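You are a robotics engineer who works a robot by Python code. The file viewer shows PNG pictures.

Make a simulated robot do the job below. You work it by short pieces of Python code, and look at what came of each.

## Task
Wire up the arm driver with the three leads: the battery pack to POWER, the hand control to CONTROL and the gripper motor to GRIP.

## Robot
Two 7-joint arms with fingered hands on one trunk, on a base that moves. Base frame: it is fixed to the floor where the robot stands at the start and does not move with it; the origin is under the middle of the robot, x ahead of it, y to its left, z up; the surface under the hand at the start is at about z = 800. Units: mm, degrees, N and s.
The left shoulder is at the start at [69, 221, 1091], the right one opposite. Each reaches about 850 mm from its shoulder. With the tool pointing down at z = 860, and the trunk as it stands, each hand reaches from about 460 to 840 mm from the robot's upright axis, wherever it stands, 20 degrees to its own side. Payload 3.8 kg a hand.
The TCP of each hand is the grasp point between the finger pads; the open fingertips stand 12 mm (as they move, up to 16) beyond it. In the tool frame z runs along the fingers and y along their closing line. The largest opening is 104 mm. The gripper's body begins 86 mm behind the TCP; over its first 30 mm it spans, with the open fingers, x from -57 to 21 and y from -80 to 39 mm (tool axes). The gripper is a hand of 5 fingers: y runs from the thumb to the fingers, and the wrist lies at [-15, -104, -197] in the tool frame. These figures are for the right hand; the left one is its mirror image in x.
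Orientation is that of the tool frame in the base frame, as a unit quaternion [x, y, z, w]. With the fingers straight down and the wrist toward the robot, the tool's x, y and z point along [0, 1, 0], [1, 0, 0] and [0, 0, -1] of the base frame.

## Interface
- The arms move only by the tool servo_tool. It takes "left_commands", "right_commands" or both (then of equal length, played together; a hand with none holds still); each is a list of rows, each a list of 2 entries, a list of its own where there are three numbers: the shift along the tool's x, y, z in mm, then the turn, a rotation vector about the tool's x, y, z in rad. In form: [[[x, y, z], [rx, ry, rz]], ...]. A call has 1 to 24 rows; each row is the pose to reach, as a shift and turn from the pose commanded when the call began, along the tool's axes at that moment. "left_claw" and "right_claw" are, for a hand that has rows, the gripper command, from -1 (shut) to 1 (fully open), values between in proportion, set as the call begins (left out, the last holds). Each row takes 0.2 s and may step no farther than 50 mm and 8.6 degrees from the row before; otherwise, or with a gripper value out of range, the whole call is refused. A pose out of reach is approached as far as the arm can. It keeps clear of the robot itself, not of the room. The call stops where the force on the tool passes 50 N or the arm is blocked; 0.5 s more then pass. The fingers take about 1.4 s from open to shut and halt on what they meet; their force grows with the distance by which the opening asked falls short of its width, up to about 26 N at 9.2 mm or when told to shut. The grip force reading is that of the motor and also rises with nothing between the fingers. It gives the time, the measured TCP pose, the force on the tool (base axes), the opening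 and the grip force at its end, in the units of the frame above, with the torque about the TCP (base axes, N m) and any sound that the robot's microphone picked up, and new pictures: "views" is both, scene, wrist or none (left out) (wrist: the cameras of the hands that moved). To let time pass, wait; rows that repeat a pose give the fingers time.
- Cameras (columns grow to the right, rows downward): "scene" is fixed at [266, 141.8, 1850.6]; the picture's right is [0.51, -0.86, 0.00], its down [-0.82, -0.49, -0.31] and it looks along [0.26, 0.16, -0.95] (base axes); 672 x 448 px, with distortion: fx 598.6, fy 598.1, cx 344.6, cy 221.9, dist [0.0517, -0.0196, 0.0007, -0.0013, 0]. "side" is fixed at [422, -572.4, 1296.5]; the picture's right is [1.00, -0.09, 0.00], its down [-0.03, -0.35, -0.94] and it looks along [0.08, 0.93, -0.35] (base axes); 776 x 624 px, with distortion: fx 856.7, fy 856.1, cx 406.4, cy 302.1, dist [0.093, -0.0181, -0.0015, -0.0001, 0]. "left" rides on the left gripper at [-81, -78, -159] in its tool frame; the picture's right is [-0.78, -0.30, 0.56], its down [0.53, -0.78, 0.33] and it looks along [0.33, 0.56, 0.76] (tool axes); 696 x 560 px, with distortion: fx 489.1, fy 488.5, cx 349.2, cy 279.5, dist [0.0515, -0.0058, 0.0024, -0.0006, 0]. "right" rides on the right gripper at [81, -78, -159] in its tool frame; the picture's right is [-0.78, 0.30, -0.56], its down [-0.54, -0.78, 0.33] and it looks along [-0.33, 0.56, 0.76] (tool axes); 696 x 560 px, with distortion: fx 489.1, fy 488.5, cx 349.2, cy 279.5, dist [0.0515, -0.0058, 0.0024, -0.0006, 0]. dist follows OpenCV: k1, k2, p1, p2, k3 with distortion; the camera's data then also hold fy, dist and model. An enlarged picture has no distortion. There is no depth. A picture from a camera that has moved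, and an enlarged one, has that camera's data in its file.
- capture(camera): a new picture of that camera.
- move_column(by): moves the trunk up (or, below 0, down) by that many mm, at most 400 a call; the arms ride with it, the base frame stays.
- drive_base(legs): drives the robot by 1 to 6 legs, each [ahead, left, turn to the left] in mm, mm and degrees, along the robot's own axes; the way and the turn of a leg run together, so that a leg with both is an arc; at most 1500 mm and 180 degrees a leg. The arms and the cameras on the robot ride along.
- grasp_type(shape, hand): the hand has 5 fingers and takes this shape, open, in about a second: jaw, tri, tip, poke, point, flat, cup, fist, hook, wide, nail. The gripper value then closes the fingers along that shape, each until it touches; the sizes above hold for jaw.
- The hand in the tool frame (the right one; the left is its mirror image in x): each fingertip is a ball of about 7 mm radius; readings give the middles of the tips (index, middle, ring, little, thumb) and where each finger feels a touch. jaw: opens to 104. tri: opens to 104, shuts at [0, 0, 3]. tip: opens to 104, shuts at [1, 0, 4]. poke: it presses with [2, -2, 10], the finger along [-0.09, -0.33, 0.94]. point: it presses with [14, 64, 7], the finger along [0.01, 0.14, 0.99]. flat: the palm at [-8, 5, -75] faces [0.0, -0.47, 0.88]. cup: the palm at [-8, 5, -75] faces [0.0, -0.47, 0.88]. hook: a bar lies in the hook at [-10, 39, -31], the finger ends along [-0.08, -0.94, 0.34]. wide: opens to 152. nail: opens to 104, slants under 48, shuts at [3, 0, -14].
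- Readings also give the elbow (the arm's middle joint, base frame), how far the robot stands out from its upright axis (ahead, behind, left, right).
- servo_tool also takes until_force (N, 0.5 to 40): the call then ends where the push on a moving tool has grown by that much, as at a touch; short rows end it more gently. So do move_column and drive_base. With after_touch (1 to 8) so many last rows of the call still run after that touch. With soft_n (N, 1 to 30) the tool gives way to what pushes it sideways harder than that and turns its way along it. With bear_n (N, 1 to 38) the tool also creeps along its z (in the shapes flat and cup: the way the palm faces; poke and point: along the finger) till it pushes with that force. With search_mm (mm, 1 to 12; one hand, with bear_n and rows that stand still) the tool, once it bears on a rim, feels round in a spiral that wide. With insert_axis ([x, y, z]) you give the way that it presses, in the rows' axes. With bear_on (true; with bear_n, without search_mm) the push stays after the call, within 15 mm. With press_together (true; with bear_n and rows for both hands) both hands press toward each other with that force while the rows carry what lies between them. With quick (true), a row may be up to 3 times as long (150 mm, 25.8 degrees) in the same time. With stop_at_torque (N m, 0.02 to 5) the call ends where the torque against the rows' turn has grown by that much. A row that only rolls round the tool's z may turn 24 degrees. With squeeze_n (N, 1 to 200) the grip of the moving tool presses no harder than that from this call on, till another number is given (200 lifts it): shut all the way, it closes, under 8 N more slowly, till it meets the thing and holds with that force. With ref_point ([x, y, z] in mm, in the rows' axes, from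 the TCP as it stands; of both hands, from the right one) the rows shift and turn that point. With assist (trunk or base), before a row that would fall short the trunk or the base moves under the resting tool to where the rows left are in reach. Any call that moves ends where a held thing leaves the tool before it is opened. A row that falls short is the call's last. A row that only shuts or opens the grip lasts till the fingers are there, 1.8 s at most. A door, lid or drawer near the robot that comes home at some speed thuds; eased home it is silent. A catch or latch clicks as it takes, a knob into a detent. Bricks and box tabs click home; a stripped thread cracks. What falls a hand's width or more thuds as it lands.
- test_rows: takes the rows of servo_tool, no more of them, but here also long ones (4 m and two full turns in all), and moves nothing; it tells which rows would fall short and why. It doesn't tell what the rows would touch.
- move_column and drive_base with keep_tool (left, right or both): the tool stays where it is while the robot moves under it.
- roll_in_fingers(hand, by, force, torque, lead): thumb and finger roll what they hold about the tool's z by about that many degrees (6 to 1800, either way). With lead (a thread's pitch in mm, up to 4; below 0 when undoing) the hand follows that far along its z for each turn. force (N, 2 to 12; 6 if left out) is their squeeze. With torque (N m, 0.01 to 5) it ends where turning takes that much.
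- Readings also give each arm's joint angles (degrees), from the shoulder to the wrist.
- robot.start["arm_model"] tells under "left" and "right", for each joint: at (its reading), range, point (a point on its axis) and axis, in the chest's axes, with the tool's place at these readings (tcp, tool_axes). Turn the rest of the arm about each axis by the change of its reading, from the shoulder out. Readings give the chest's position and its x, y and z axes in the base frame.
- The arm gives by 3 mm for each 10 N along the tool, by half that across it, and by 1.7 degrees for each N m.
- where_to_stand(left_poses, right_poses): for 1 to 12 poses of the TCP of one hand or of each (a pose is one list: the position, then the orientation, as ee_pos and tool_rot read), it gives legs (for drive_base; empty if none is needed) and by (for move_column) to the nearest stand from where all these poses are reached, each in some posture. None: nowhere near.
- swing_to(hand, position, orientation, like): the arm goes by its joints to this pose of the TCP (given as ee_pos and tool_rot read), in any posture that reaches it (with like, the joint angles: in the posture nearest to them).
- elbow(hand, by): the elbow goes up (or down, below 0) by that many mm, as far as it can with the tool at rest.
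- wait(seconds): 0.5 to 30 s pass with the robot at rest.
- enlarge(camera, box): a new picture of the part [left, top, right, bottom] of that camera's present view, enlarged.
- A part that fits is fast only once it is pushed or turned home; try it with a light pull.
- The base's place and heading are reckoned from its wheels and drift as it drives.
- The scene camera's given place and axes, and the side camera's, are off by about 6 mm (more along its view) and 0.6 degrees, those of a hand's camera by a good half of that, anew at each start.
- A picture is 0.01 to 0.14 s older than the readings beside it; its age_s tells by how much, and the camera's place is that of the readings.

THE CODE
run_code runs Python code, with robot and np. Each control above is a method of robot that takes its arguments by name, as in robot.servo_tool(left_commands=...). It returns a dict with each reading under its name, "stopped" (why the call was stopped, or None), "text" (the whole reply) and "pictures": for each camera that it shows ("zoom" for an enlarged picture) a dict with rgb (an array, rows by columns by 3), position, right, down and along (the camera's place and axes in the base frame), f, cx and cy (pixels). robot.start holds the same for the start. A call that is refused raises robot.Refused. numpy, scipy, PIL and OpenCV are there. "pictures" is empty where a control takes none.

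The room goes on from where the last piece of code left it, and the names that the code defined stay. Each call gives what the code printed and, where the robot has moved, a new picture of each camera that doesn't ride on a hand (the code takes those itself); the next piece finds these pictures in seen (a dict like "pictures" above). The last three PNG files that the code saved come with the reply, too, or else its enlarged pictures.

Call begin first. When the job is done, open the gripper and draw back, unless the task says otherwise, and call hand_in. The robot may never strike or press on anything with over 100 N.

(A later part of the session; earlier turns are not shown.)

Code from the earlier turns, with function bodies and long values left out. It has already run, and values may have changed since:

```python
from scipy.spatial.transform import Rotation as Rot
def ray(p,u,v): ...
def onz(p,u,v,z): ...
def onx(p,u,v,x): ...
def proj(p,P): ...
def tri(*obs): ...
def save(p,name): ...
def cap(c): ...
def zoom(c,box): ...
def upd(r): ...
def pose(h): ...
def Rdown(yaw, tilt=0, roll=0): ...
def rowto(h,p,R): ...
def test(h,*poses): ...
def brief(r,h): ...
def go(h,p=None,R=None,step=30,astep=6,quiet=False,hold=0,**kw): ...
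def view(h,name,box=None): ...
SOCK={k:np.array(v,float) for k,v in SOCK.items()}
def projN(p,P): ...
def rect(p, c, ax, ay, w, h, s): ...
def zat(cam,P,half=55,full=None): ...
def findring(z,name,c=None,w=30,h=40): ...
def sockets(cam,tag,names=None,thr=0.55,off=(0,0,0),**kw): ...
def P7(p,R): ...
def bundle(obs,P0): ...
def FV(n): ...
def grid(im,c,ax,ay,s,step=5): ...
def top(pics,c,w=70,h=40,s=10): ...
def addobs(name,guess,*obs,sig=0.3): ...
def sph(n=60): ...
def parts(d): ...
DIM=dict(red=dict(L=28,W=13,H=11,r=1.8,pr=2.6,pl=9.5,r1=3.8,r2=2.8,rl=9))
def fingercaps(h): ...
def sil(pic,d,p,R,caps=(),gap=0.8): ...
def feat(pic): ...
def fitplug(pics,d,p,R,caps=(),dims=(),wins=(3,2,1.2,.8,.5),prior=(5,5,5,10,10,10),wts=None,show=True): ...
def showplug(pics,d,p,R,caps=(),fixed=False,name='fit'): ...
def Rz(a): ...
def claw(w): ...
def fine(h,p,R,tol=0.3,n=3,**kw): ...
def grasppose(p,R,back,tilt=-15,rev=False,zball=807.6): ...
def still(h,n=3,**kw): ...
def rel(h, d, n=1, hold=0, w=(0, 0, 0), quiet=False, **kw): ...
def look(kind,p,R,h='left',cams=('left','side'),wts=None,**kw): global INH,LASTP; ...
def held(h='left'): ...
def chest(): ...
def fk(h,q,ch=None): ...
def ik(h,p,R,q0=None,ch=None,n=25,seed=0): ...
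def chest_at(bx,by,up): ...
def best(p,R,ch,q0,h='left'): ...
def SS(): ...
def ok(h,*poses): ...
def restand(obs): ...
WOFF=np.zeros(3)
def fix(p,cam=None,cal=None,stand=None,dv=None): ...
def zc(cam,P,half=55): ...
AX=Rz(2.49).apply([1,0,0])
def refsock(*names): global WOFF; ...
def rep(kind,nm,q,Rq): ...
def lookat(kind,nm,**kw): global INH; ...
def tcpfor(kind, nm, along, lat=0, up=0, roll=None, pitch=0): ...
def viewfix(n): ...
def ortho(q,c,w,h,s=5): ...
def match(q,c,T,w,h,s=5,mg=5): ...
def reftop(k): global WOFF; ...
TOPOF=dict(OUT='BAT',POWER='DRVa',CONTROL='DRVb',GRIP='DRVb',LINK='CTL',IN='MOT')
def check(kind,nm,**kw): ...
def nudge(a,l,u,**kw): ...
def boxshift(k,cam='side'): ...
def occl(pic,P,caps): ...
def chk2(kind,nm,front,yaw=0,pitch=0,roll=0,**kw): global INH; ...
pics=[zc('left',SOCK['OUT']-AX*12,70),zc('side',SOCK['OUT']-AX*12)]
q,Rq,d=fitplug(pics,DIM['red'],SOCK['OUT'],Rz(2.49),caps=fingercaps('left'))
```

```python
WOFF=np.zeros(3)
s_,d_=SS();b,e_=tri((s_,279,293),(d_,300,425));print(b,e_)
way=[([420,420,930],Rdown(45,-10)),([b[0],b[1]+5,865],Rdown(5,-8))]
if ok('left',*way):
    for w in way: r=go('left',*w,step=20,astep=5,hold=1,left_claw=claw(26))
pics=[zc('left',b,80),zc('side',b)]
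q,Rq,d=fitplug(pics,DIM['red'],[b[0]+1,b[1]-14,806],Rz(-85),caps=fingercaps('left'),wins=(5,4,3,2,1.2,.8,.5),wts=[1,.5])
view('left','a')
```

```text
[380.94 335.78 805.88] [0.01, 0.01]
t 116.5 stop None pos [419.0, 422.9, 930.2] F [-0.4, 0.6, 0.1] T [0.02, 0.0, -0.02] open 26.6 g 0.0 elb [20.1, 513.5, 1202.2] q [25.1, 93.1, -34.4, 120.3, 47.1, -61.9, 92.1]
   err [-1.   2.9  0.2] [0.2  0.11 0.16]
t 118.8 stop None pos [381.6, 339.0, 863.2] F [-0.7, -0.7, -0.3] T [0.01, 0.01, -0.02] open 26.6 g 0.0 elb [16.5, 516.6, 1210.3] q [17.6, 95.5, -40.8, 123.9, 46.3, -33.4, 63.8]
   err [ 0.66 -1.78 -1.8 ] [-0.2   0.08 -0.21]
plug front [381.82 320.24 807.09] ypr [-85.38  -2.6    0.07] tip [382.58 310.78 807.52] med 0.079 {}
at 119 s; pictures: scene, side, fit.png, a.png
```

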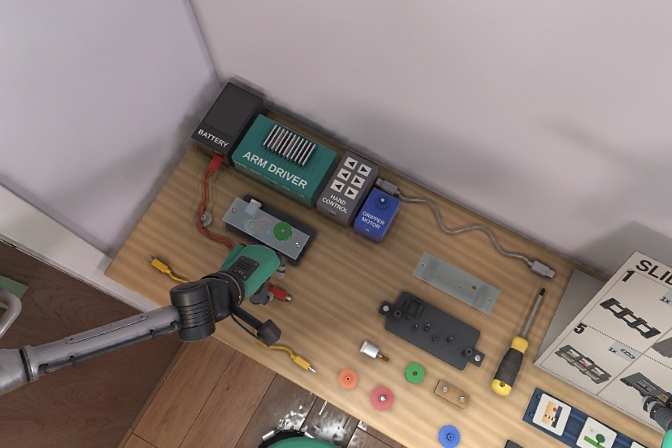

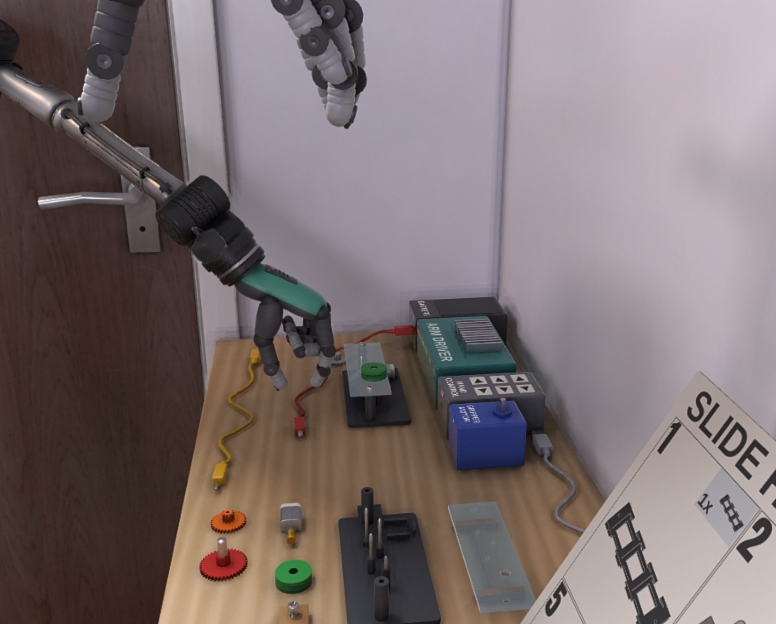

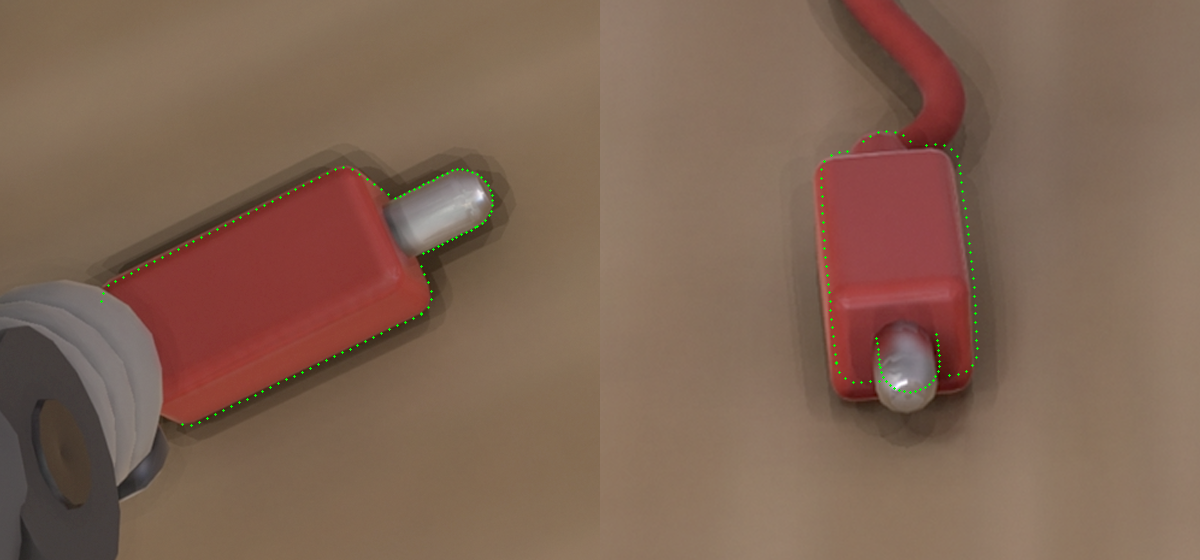

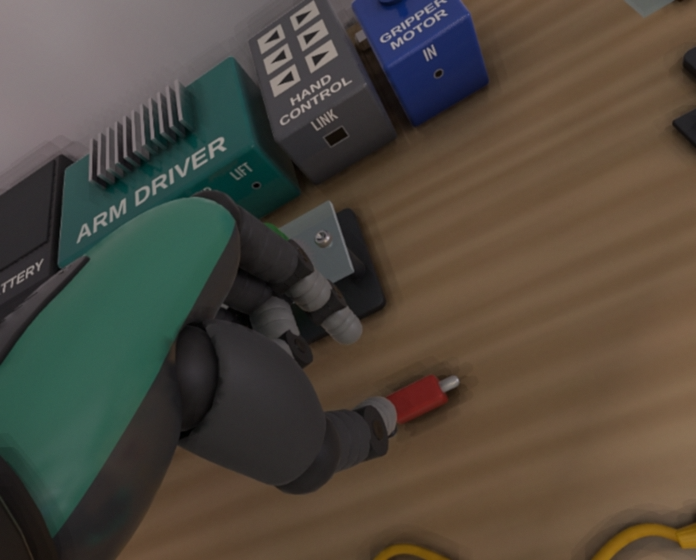

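```python
FLAT=(5,5,0.01,.01,.01,10)
def flatfit(kind,p,yaw,cam='left',**kw):
    z=800.3+DIM[kind]['H']/2
    pics=[zc(cam,np.array([p[0],p[1],z])+Rz(yaw).apply([-10,0,0]),90)]
    return fitplug(pics,DIM[kind],[p[0],p[1],z],Rz(yaw),caps=fingercaps(cam) if cam in('left','right') else (),prior=FLAT,**kw)
def truepose(h='left'):
    return pose(h)
def pick(kind,q,Rq,back,tilt,rev=False,w=23,press=0.0):
    global INH
    pg,Rg=grasppose(q,Rq,back,tilt,rev,zball=808)
    r=go('left',pg+[0,0,16],Rg,step=12,astep=4,hold=2,left_claw=claw(w))
    yaw=Rq.as_euler('ZYX',degrees=True)[0]
    q,Rq,_=flatfit(kind,q,yaw,show=False)
    # the place of the hand as its camera gives it: the same errors as in the fit
    cp=cap('left');Rt=pose('left')[1];pt=np.array(cp['position'])-Rt.apply([-81.2,-77.8,-158.6])
    pg,Rg=grasppose(q,Rq,back,tilt,rev,zball=808);dlt=pg-pt;print('delta',dlt)
    r=rel('left',[dlt[0],dlt[1],0],n=1,quiet=True)
    r=rel('left',[0,0,dlt[2]+4],n=8,until_force=3)
    if r['stopped']: return None
    r=rel('left',[0,0,-8],n=12,until_force=2.5)
    if press: r=rel('left',[0,0,-press],n=2,hold=1)
    r=still('left',6,left_claw=-1,squeeze_n=200)
    pt,Rt=pose('left');INH=(Rt.inv().apply(q-pt),Rt.inv()*Rq)
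    return q,Rq
q,Rq,_=flatfit('red',q,-85.4,show=False)
res_=pick('red',q,Rq,17.5,-6)
if res_:
    r=rel('left',[0,0,20],n=5,hold=2)
    q,Rq,d=look('red',*held())
```

```text
plug front [382.16 320.46 806.1 ] ypr [-84.53  -0.    -0.  ] tip [383.07 311.01 806.1 ] med 0.053 {}
t 120.2 stop None pos [381.2, 340.3, 827.7] F [0.13, -0.15, -0.16] T [0.03, 0.01, -0.01] open 24.0 g 0.1 elb [22.6, 514.3, 1182.4] q [15.9, 89.8, -42.7, 121.6, 36.9, -35.8, 67.1]
   err [0.31 1.3  0.19] [-0.17 -0.05 -0.11]
plug front [381.12 319.61 806.1 ] ypr [-84.62  -0.    -0.  ] tip [382.01 310.16 806.1 ] med 0.031 {}
delta [ -0.83   0.27 -16.33]
t 122.5 stop None pos [379.5, 340.6, 818.3] F [0.0, 0.2, 0.1] T [0.01, -0.03, 0.01] open 24.2 g 0.1 elb [24.0, 512.3, 1175.1] q [15.2, 88.6, -43.3, 120.5, 34.8, -35.1, 67.8]
t 125.4 stop stopped in row 12 (left hand): the force on the tool changed by as much as was asked; the commanded pose now lies on the row's line, as far along as the tool got pos [378.3, 341.0, 812.3] F [-0.1, 0.1, 2.6] T [0.01, 0.06, 0.02] open 21.6 g 0.0 elb [24.0, 510.8, 1169.7] q [14.9, 87.6, -43.5, 119.8, 34.1, -35.1, 67.7]
   >> left_touch: [-, -, -, -, [5.5, -21.9, 11.5]]
   >> stopped in row 12 (left hand): the force on the tool changed by as much as was asked; the commanded pose now lies on the row's line, as far along as the tool got
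t 127.5 stop None pos [378.4, 341.0, 811.3] F [0.04, 0.25, 1.39] T [0.01, 0.0, -0.01] open 7.8 g 26.2 elb [24.0, 510.8, 1169.7] q [14.9, 87.6, -43.6, 119.8, 33.9, -35.0, 68.0]
   >> left_touch: [[-1.1, 6.7, 4.7], -, -, -, [0.2, -5.8, 3.0]]
t 129.0 stop None pos [379.9, 341.0, 831.2] F [-0.16, 0.16, 0.04] T [-0.01, -0.02, 0.04] open 7.7 g 26.1 elb [25.1, 512.2, 1183.4] q [15.8, 90.5, -42.5, 121.9, 37.2, -35.5, 67.3]
   >> left_touch: [[-0.9, 6.8, 4.7], -, -, -, [-0.1, -5.4, 2.8]]
plug front [381.23 320.38 825.96] ypr [-86.77  -1.15   1.1 ] tip [381.77 310.89 826.15] med 0.085 {}
in hand [-19.97  -0.61   7.43]
at 129 s; pictures: scene, side, fit.png
```

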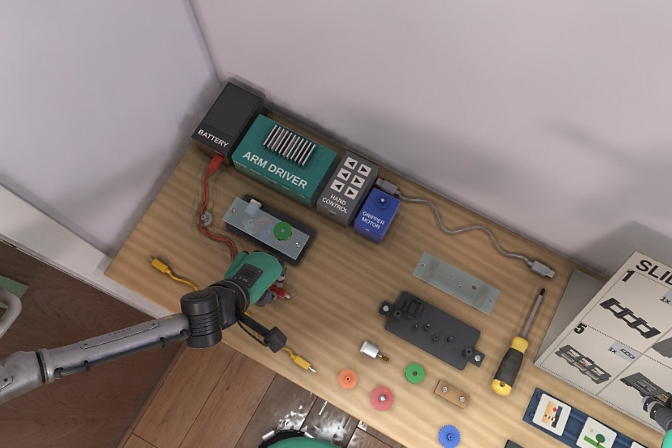

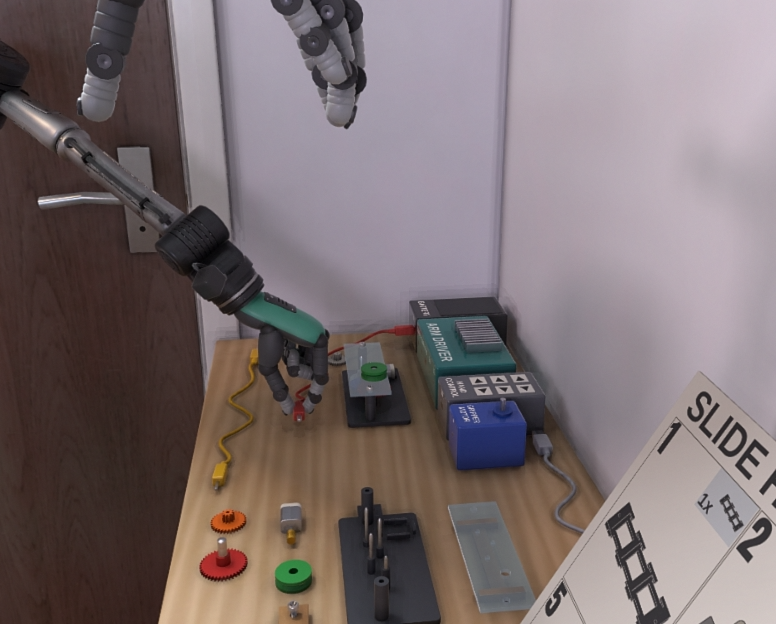

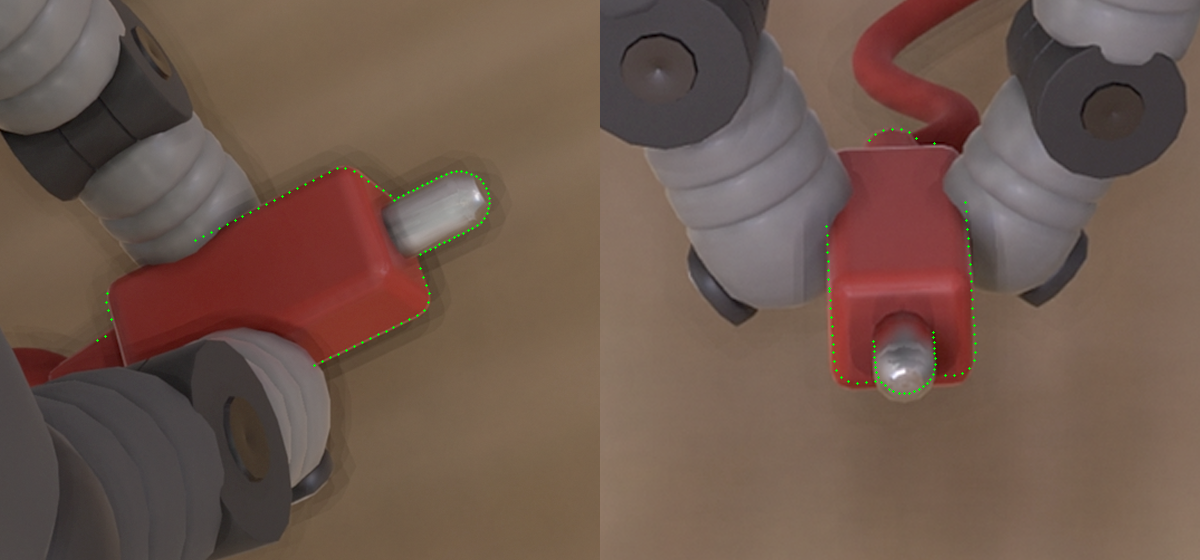

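```python
ga=zc('scene',[424,529,805],45)
way=[([385,380,900],Rdown(25,-8)),([420,450,945],Rdown(60,-10)),([480,495,925],Rdown(92,-8))]
if ok('left',*way):
    for w in way: r=go('left',*w,step=10,astep=3)
r=still('left',3)
gb=zc('side',[424,529,825],90)
save(ga,'a');save(gb,'b');view('left','c')
```

```text
t 131.7 stop None pos [384.3, 378.5, 899.9] F [0.9, 0.9, 0.2] T [0.02, 0.01, 0.02] open 7.7 g 25.9 elb [11.7, 512.1, 1235.3] q [20.8, 100.7, -39.9, 127.3, 43.2, -44.9, 85.5]
   >> left_touch: [[-1.2, 6.9, 3.5], -, -, -, [0.2, -5.7, 3.3]]
   err [-0.7 -1.5 -0.1] [ 0.04 -0.05 -0.11]
t 134.6 stop None pos [421.3, 450.0, 945.0] F [-0.2, -0.1, 0.0] T [0.0, 0.01, -0.05] open 7.7 g 26.0 elb [28.3, 514.9, 1187.1] q [26.5, 89.3, -31.1, 118.1, 46.1, -74.8, 100.2]
   >> left_touch: [[-1.0, 7.7, 3.3], -, -, -, [-0.1, -5.9, 2.5]]
   err [1.3 0.  0. ] [ 0.32  0.05 -0.  ]
t 137.4 stop None pos [479.3, 495.8, 924.2] F [-0.3, 0.2, 0.5] T [0.01, -0.01, 0.05] open 7.7 g 26.2 elb [119.6, 460.9, 1082.6] q [44.4, 58.7, -34.7, 90.3, 27.8, -102.2, 105.2]
   >> left_touch: [[-1.6, 7.2, 2.9], -, -, -, [0.5, -6.8, 2.5]]
   err [-0.7  0.8 -0.8] [0.08 0.08 0.19]
t 138.0 stop None pos [479.2, 495.8, 924.3] F [0.01, 0.19, -0.12] T [-0.03, -0.04, 0.01] open 7.7 g 26.0 elb [122.4, 466.3, 1081.6] q [44.4, 58.8, -34.7, 90.3, 27.8, -102.2, 105.2]
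   >> left_touch: [[-1.2, 7.4, 2.9], -, -, -, [-0.7, -5.6, 3.1]]
at 138 s; pictures: scene, side, a.png, b.png, c.png
```

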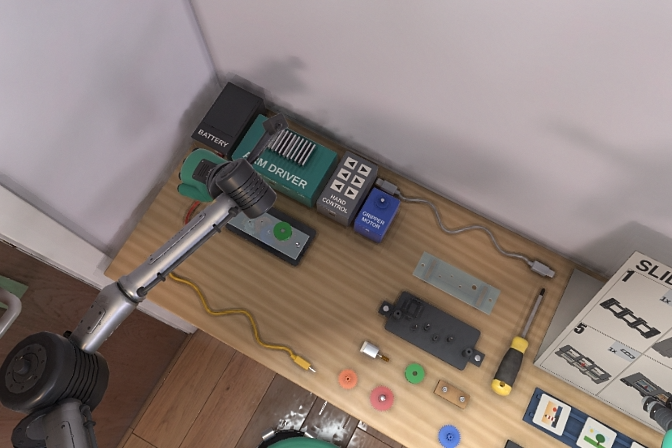

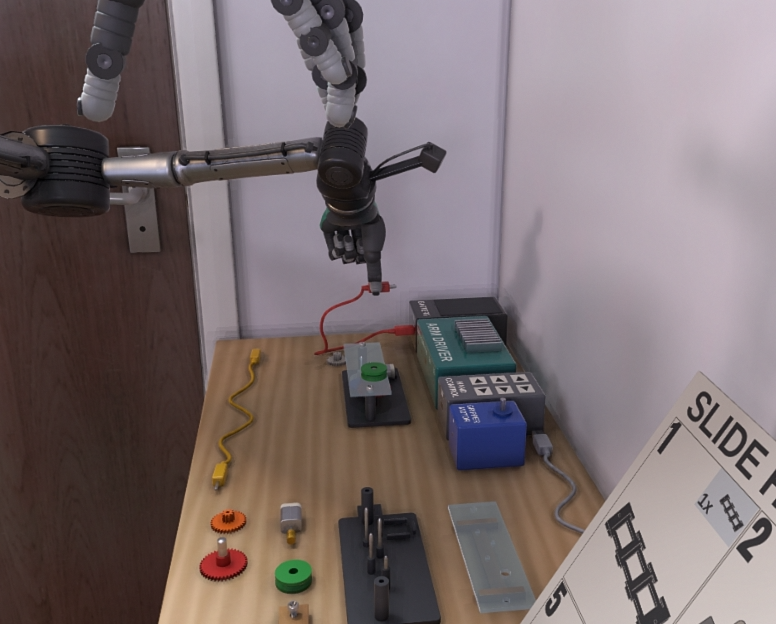

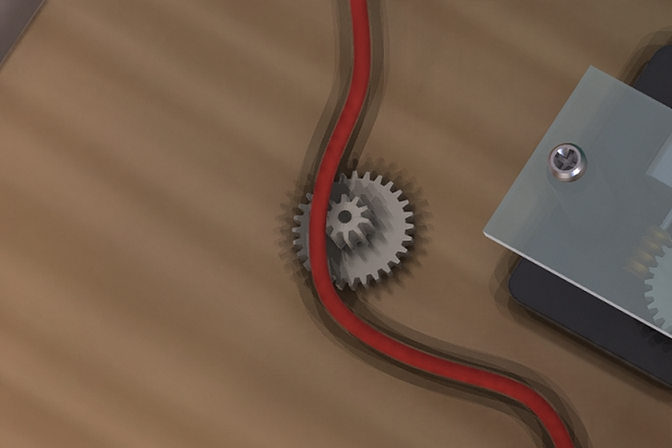

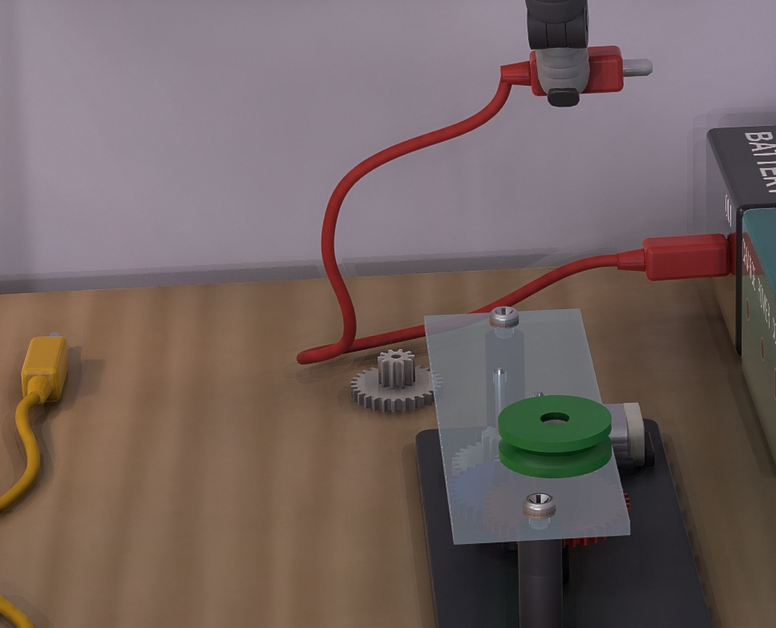

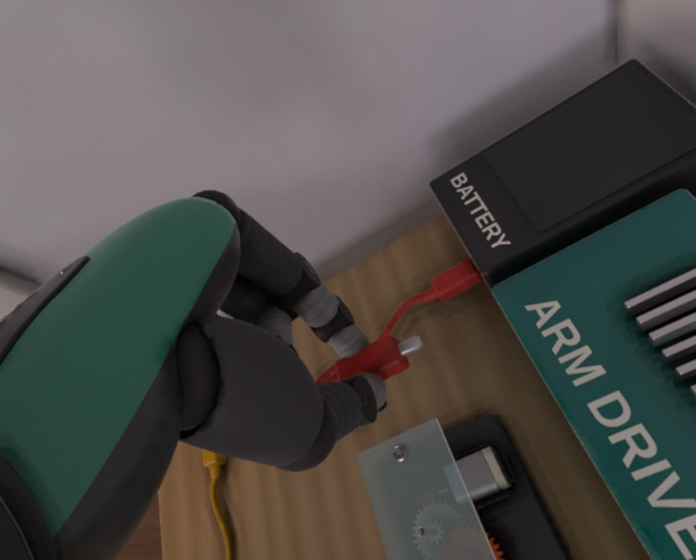

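```python
e,q,Rq=check('red','POWER',wins=(4,3,2,1.2,.8,.5),show=False)
p,R=tcpfor('red','POWER',-7,lat=14,up=35);r=go('left',p,R,step=6,astep=2,hold=1)
p,R=tcpfor('red','POWER',-6,lat=14,up=2);r=go('left',p,R,step=4,astep=2,hold=2,until_force=4)
e,q,Rq=check('red','POWER',wins=(4,3,2,1.2,.8,.5))
save(zc('side',SOCK['POWER']-[60,0,0],90),'a');view('left','b')
```

```text
top DRVa 0.98 [-1.69 -0.06 -0.17]
plug front [497.11 496.19 918.44] ypr [ 0.57 -1.53 -2.53] tip [506.61 496.28 918.69] med 0.042 {}
in hand [-16.94  -0.27   8.27]
tip: along -32.67 lat 12.86 up 90.05 | front: along -42.17 lat 13.18 up 89.79 ypr [-1.92 -1.53 -2.53]
t 140.6 stop None pos [505.4, 496.4, 870.3] F [-0.1, 0.1, 0.9] T [-0.02, -0.01, 0.02] open 7.7 g 26.2 elb [148.2, 438.0, 1062.3] q [46.9, 50.3, -38.2, 77.2, 22.5, -97.4, 105.0]
   >> left_touch: [[-1.1, 7.4, 3.1], -, -, -, [0.1, -5.8, 2.9]]
   err [ 0.41 -0.69  0.27] [-0.12 -0.16  0.14]
t 143.0 stop None pos [505.3, 495.9, 836.9] F [-0.25, -0.07, -0.25] T [-0.02, 0.01, 0.01] open 7.7 g 26.4 elb [149.2, 424.4, 1050.2] q [45.2, 48.3, -38.9, 73.5, 20.8, -93.3, 106.2]
   >> left_touch: [[-1.0, 7.0, 3.9], -, -, -, [0.3, -6.2, 2.8]]
   err [-0.69 -1.24 -0.13] [ 0.01 -0.15  0.14]
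top DRVa 0.97 [0.54 0.18 0.02]
plug front [523.82 498.09 830.18] ypr [ 2.17 -0.12 -1.71] tip [533.32 498.45 830.2 ] med 0.048 {}
in hand [-17.75   0.85   8.8 ]
tip: along -5.90 lat 13.86 up 1.55 | front: along -15.40 lat 13.91 up 1.53 ypr [-0.32 -0.12 -1.71]
at 143 s; pictures: scene, side, fit.png, a.png, b.png
```

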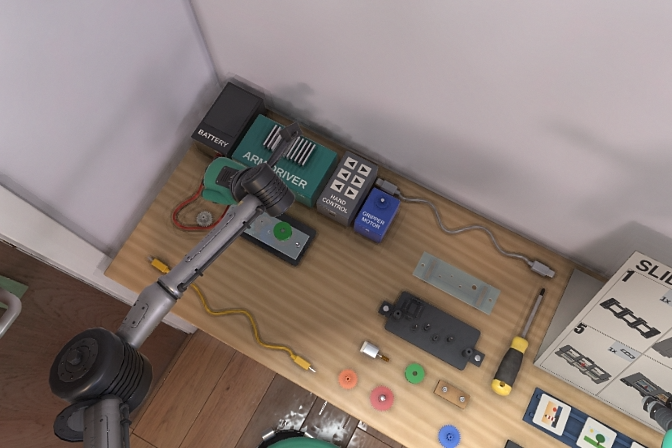

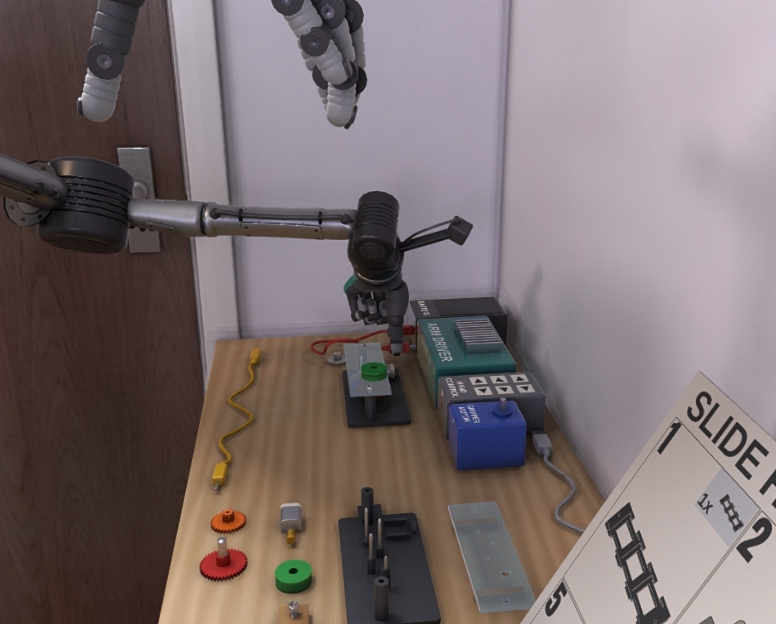

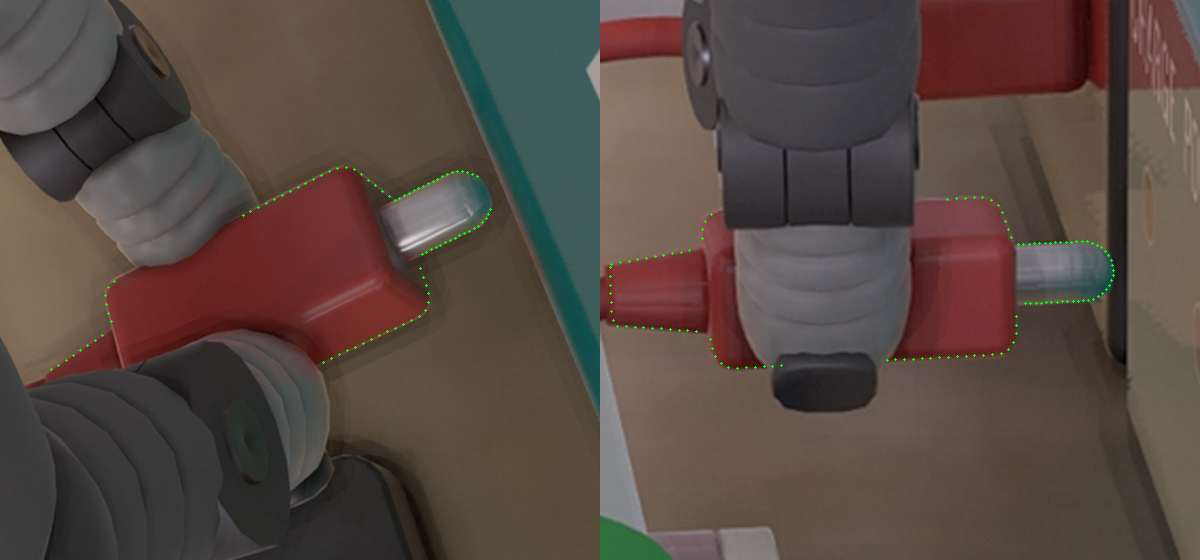

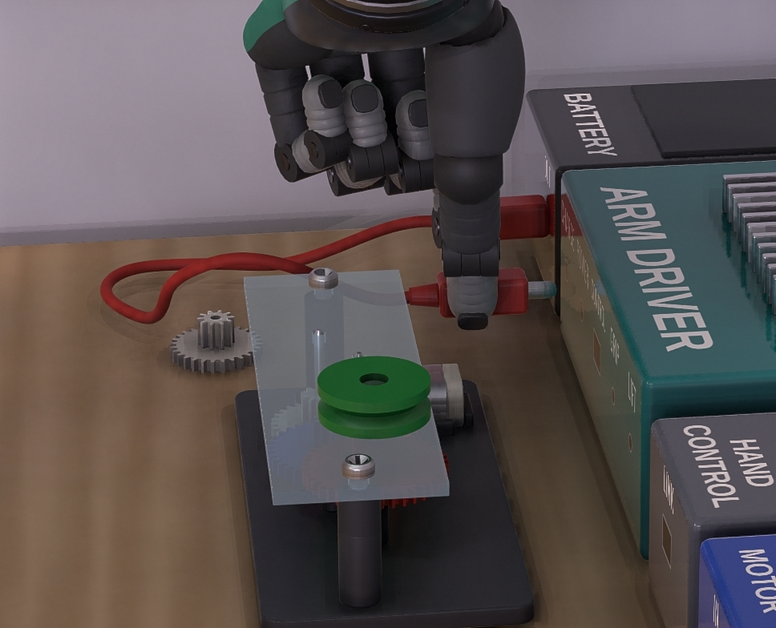

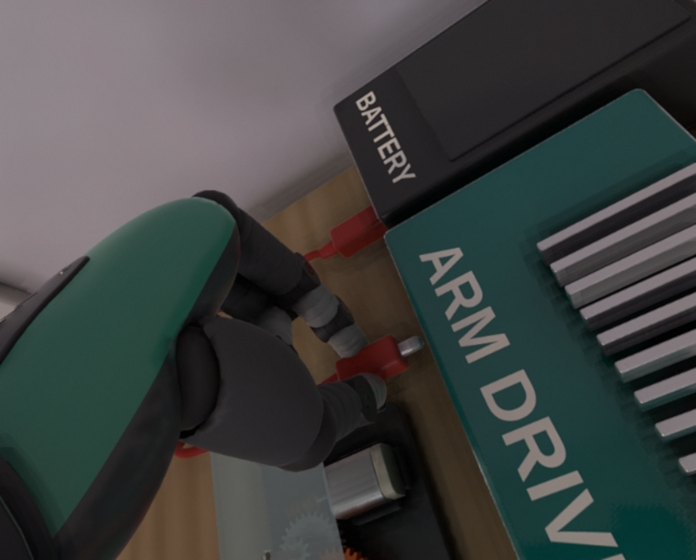

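```python
r=nudge(3.5,0,0,n=2,quiet=True)
r=nudge(0,-13.9,0,n=8,until_force=3)
r=nudge(0,0,-1.5,n=2,hold=2)
e,q,Rq=check('red','POWER')
```

```text
t 145.8 stop None pos [509.4, 485.0, 836.8] F [-0.8, -0.3, -0.1] T [0.02, 0.0, -0.03] open 7.7 g 26.4 elb [155.0, 422.3, 1050.2] q [45.6, 46.9, -39.2, 73.7, 20.0, -94.5, 106.9]
   >> left_touch: [[-1.0, 7.2, 4.4], -, -, -, [0.2, -6.0, 2.8]]
t 147.0 stop None pos [508.1, 484.5, 836.1] F [-0.06, -0.3, -0.27] T [-0.01, 0.03, -0.03] open 7.7 g 26.1 elb [155.1, 421.2, 1048.5] q [45.5, 46.9, -39.2, 73.8, 20.0, -94.5, 107.0]
   >> left_touch: [[-0.5, 7.0, 3.3], -, -, -, [0.9, -5.9, 3.4]]
top DRVa 0.97 [-0.94  0.18  0.18]
plug front [526.76 485.44 828.93] ypr [ 2.47 -0.05 -2.02] tip [536.25 485.84 828.94] med 0.053 {}
in hand [-17.74  -0.41   9.25]
tip: along -3.51 lat 1.14 up 0.29 | front: along -13.01 lat 1.14 up 0.28 ypr [-0.02 -0.05 -2.02]
at 147 s; pictures: scene, side, fit.png
```

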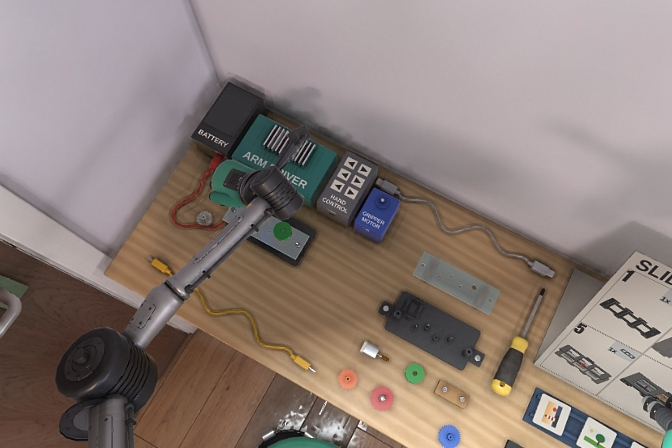

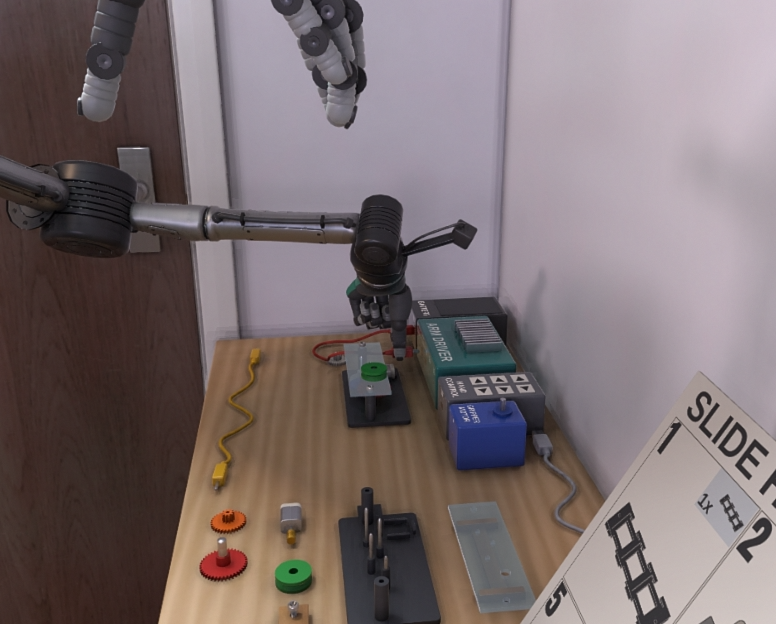

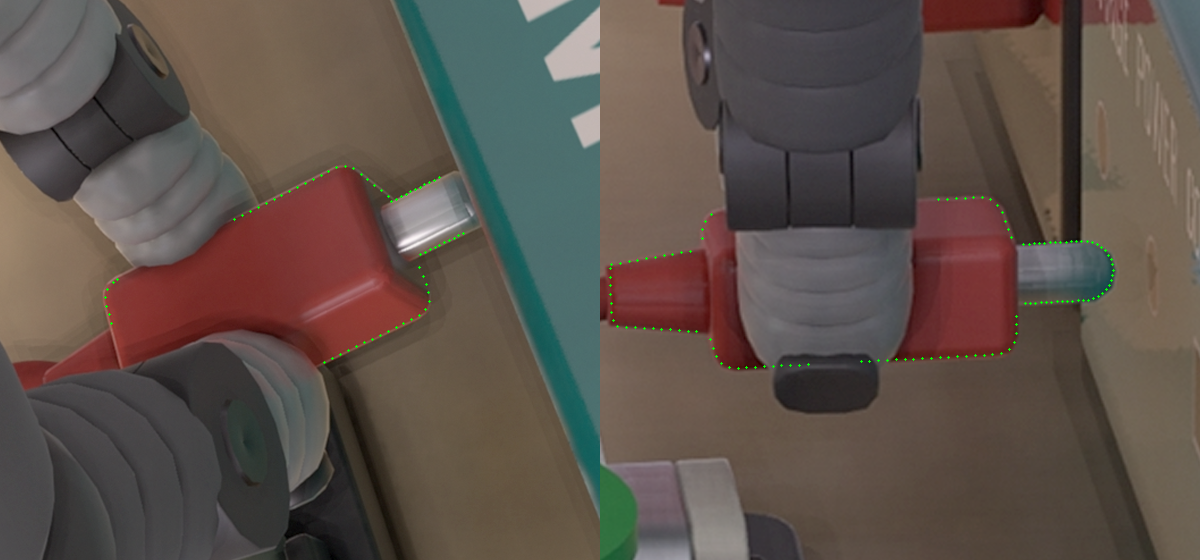

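```python
r=nudge(2,-1.1,-0.25,n=2,hold=2,quiet=True)
e,q,Rq=check('red','POWER',show=False)
if abs(e[1])<0.7 and abs(e[2])<0.7:
    r=nudge(-e[0]+2,-e[1],-e[2],n=5,until_force=8)
    r=nudge(5,-1.5,0,n=8,hold=2,until_force=13)
    q,Rq=chk2('red','POWER',-6,-1,0,-2,wins=(4,3,2,1.2,.8,.5));boxshift('DRVa')
```

```text
top DRVa 0.97 [-1.36  0.76  0.54]
plug front [529.51 484.   828.3 ] ypr [ 2.2  -0.12 -1.31] tip [539.   484.37 828.32] med 0.033 {}
in hand [-17.79   1.17   8.48]
tip: along -0.83 lat -0.45 up -0.33 | front: along -10.33 lat -0.40 up -0.34 ypr [-0.29 -0.12 -1.31]
t 149.4 stop None pos [515.1, 484.0, 835.6] F [-1.1, 0.7, 0.4] T [0.01, 0.03, 0.0] open 7.7 g 25.4 elb [158.0, 419.3, 1047.1] q [46.5, 45.9, -39.5, 72.0, 19.5, -94.1, 106.5]
   >> left_touch: [[-0.6, 7.0, 4.0], -, -, -, [0.5, -6.4, 2.8]]
t 151.6 stop None pos [516.2, 483.0, 835.7] F [-5.37, 1.49, 0.15] T [0.01, 0.01, 0.05] open 7.4 g 25.6 elb [162.9, 417.1, 1049.7] q [47.2, 45.2, -39.8, 70.9, 19.1, -94.0, 105.8]
   >> left_touch: [[-1.0, 7.8, 4.3], -, -, -, [0.5, -5.1, 1.5]]
top DRVa 0.97 [-2.    1.14  0.88]
plug front [533.99 485.05 828.81] ypr [ 2.97  1.82 -2.59] tip [543.47 485.54 828.51] med 0.035 {}
in hand [-17.04   0.83   8.78]
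tip: along 3.68 lat 0.52 up -0.14 | front: along -5.81 lat 0.44 up 0.16 ypr [ 0.48  1.82 -2.59]
DRVa side 0.97 along 0.02 lat -0.88
at 152 s; pictures: scene, side, fit.png
```

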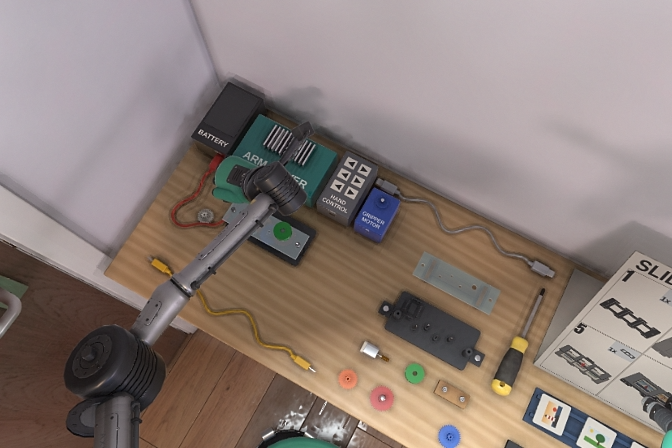

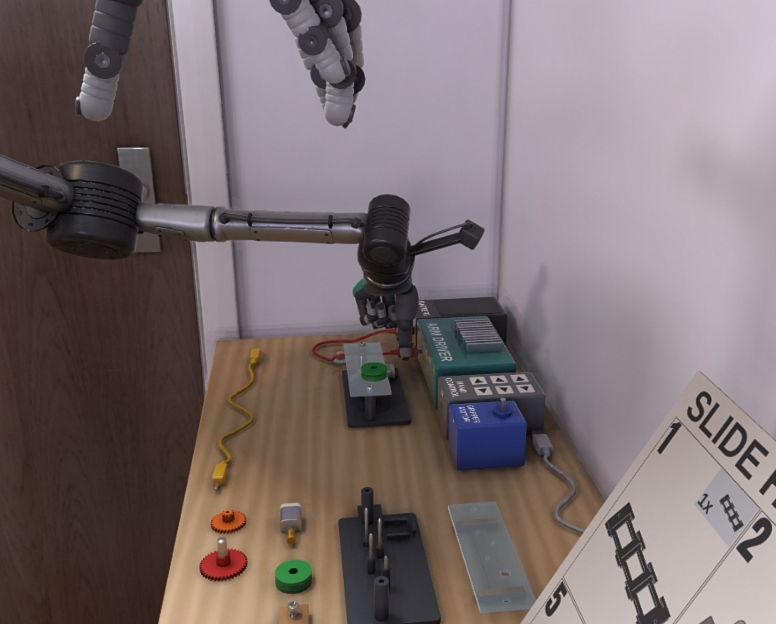

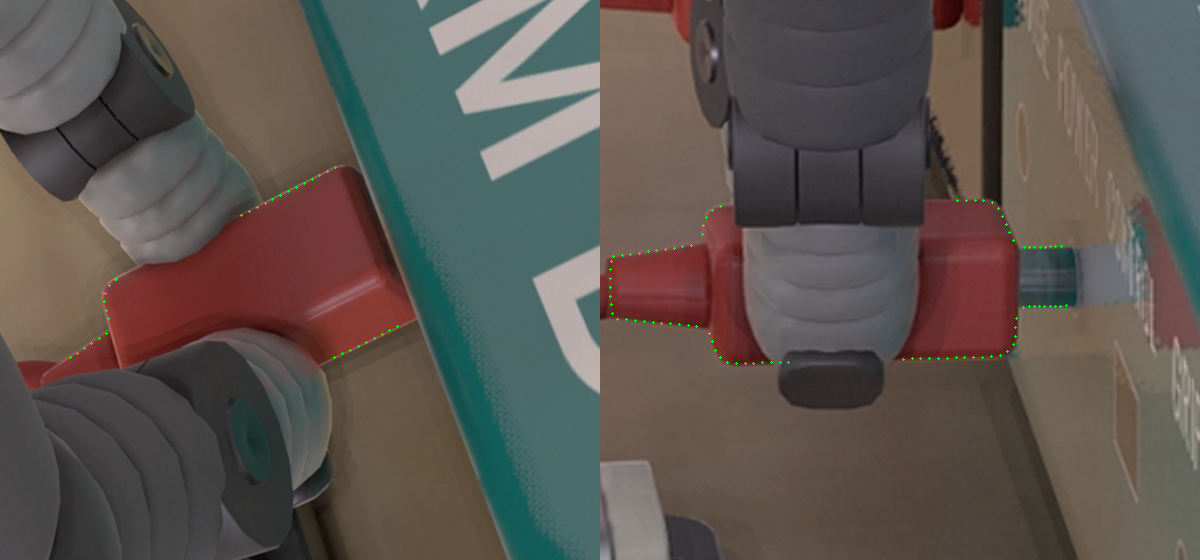

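```python
r=nudge(8.5,-0.6,-0.5,n=14,hold=3,until_force=10)
q,Rq=chk2('red','POWER',-0.8,0,1,-2);boxshift('DRVa')
```

```text
t 155.2 stop None pos [522.2, 482.9, 835.1] F [-10.43, 0.48, -0.83] T [-0.01, 0.06, 0.09] open 7.6 g 25.5 elb [167.9, 409.6, 1050.3] q [48.8, 43.6, -40.2, 67.9, 18.4, -93.4, 105.0]
   >> left_touch: [[-0.2, 6.5, 4.9], -, -, -, [0.1, -4.9, 1.7]]
   >> heard: snap
top DRVa 0.97 [-0.86  1.48  0.9 ]
plug front [539.85 485.34 828.58] ypr [ 2.67  0.71 -2.27] tip [549.34 485.78 828.47] med 0.041 {}
in hand [-17.     1.19   8.33]
tip: along 9.56 lat 0.51 up -0.18 | front: along 0.06 lat 0.48 up -0.06 ypr [ 0.18  0.71 -2.27]
DRVa side 0.97 along 0.02 lat -0.88
at 155 s; pictures: scene, side, fit.png
```

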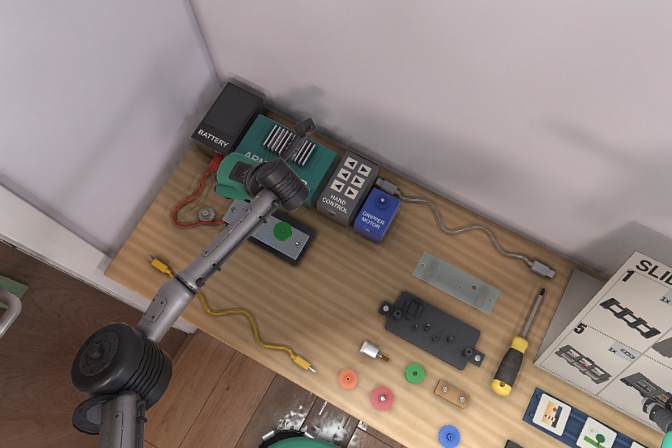

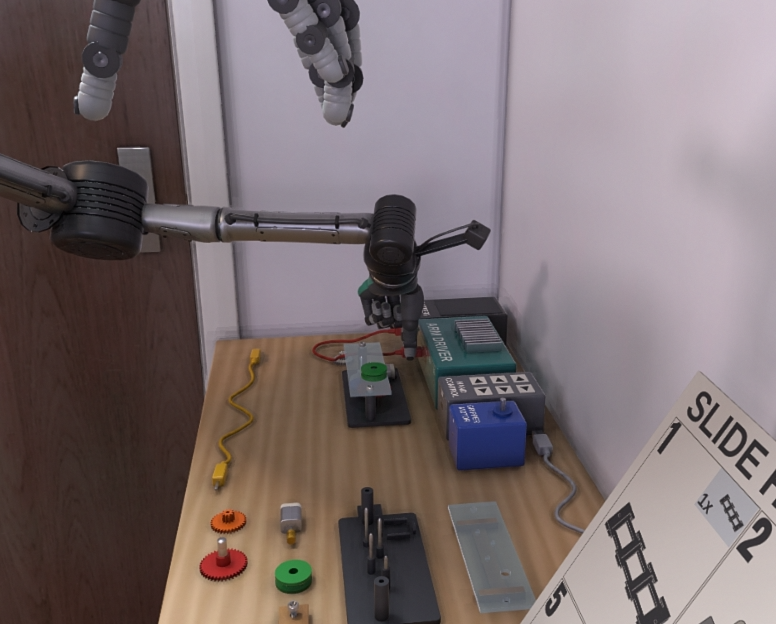

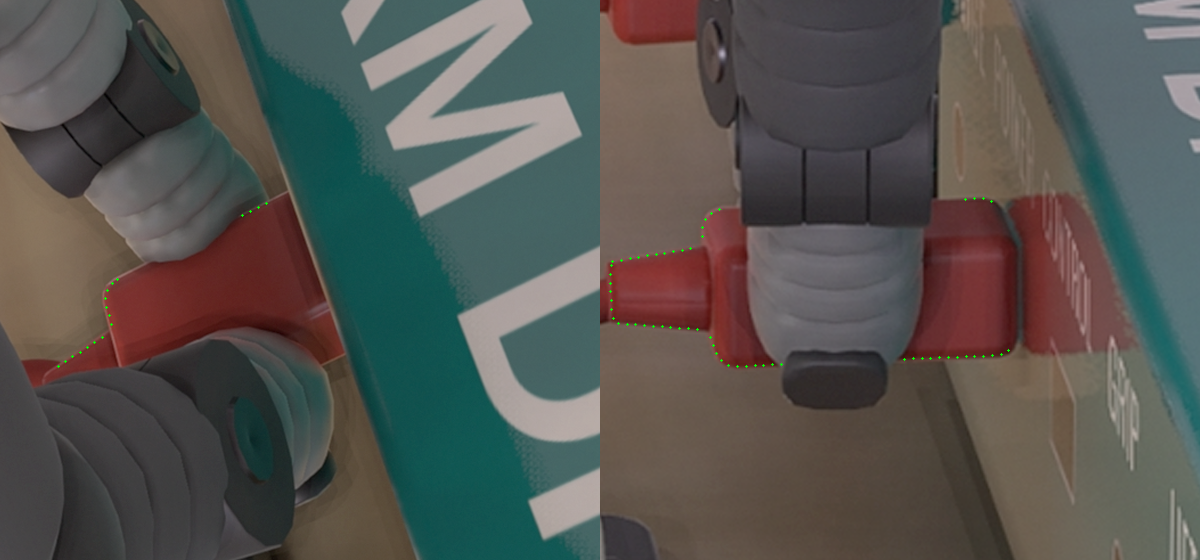

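```python
r=nudge(-4.5,1.5,0,n=5,hold=3)
r=still('left',4,left_claw=claw(24))
r=nudge(-3,0,35,n=5)
r=nudge(-20,-10,50,n=4,hold=1)
WOFF=np.zeros(3)
way=[([480,330,960],Rdown(45,-8)),([560,130,960],Rdown(10,-8,-15))]
if ok('left',*way):
    for w in way: r=go('left',*w,step=25,astep=5,hold=1)
view('left','b')
save(zoom('scene',[150,140,310,260]),'a')
save(zoom('scene',[480,220,600,310]),'c')
```

```text
t 156.9 stop None pos [521.8, 482.8, 834.9] F [-3.96, 0.59, -0.16] T [-0.03, 0.02, 0.01] open 7.6 g 26.3 elb [165.4, 415.8, 1052.2] q [48.9, 45.0, -41.6, 69.2, 19.9, -93.1, 106.0]
   >> left_touch: [[-1.3, 7.2, 4.3], -, -, -, [-1.6, -6.0, 3.4]]
t 158.7 stop None pos [522.3, 482.3, 835.5] F [-0.91, 0.13, 0.01] T [0.03, -0.01, -0.01] open 22.8 g 0.2 elb [168.4, 410.2, 1051.8] q [48.9, 44.9, -41.7, 69.1, 19.9, -93.0, 106.0]
t 160.1 stop None pos [519.6, 482.7, 870.6] F [-0.3, 0.0, 0.5] T [0.01, 0.02, 0.0] open 22.8 g 0.0 elb [164.9, 418.7, 1059.6] q [50.0, 47.0, -39.9, 73.6, 21.0, -97.4, 104.5]
t 161.3 stop None pos [498.2, 471.2, 921.1] F [-0.1, -0.7, 0.6] T [-0.04, -0.01, 0.02] open 22.8 g 0.1 elb [153.4, 437.8, 1069.7] q [49.2, 51.3, -36.7, 84.6, 23.5, -106.0, 104.5]
t 163.8 stop None pos [484.7, 330.3, 961.0] F [-0.2, 0.7, 0.6] T [0.03, -0.01, -0.01] open 22.8 g 0.1 elb [114.5, 466.4, 1084.4] q [43.2, 60.7, -36.2, 113.7, 34.9, -91.4, 82.0]
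   err [4.7 0.3 1. ] [ 0.18  0.23 -0.01]
t 166.2 stop None pos [559.3, 131.0, 959.4] F [0.7, -0.3, -0.9] T [0.01, 0.02, 0.02] open 22.8 g 0.0 elb [190.4, 383.3, 1047.6] q [53.1, 38.2, -52.5, 106.2, 17.2, -75.0, 67.3]
   err [-0.7  1.  -0.6] [-0.49 -0.12  0.29]
at 166 s; pictures: scene, side, b.png, a.png, c.png
```

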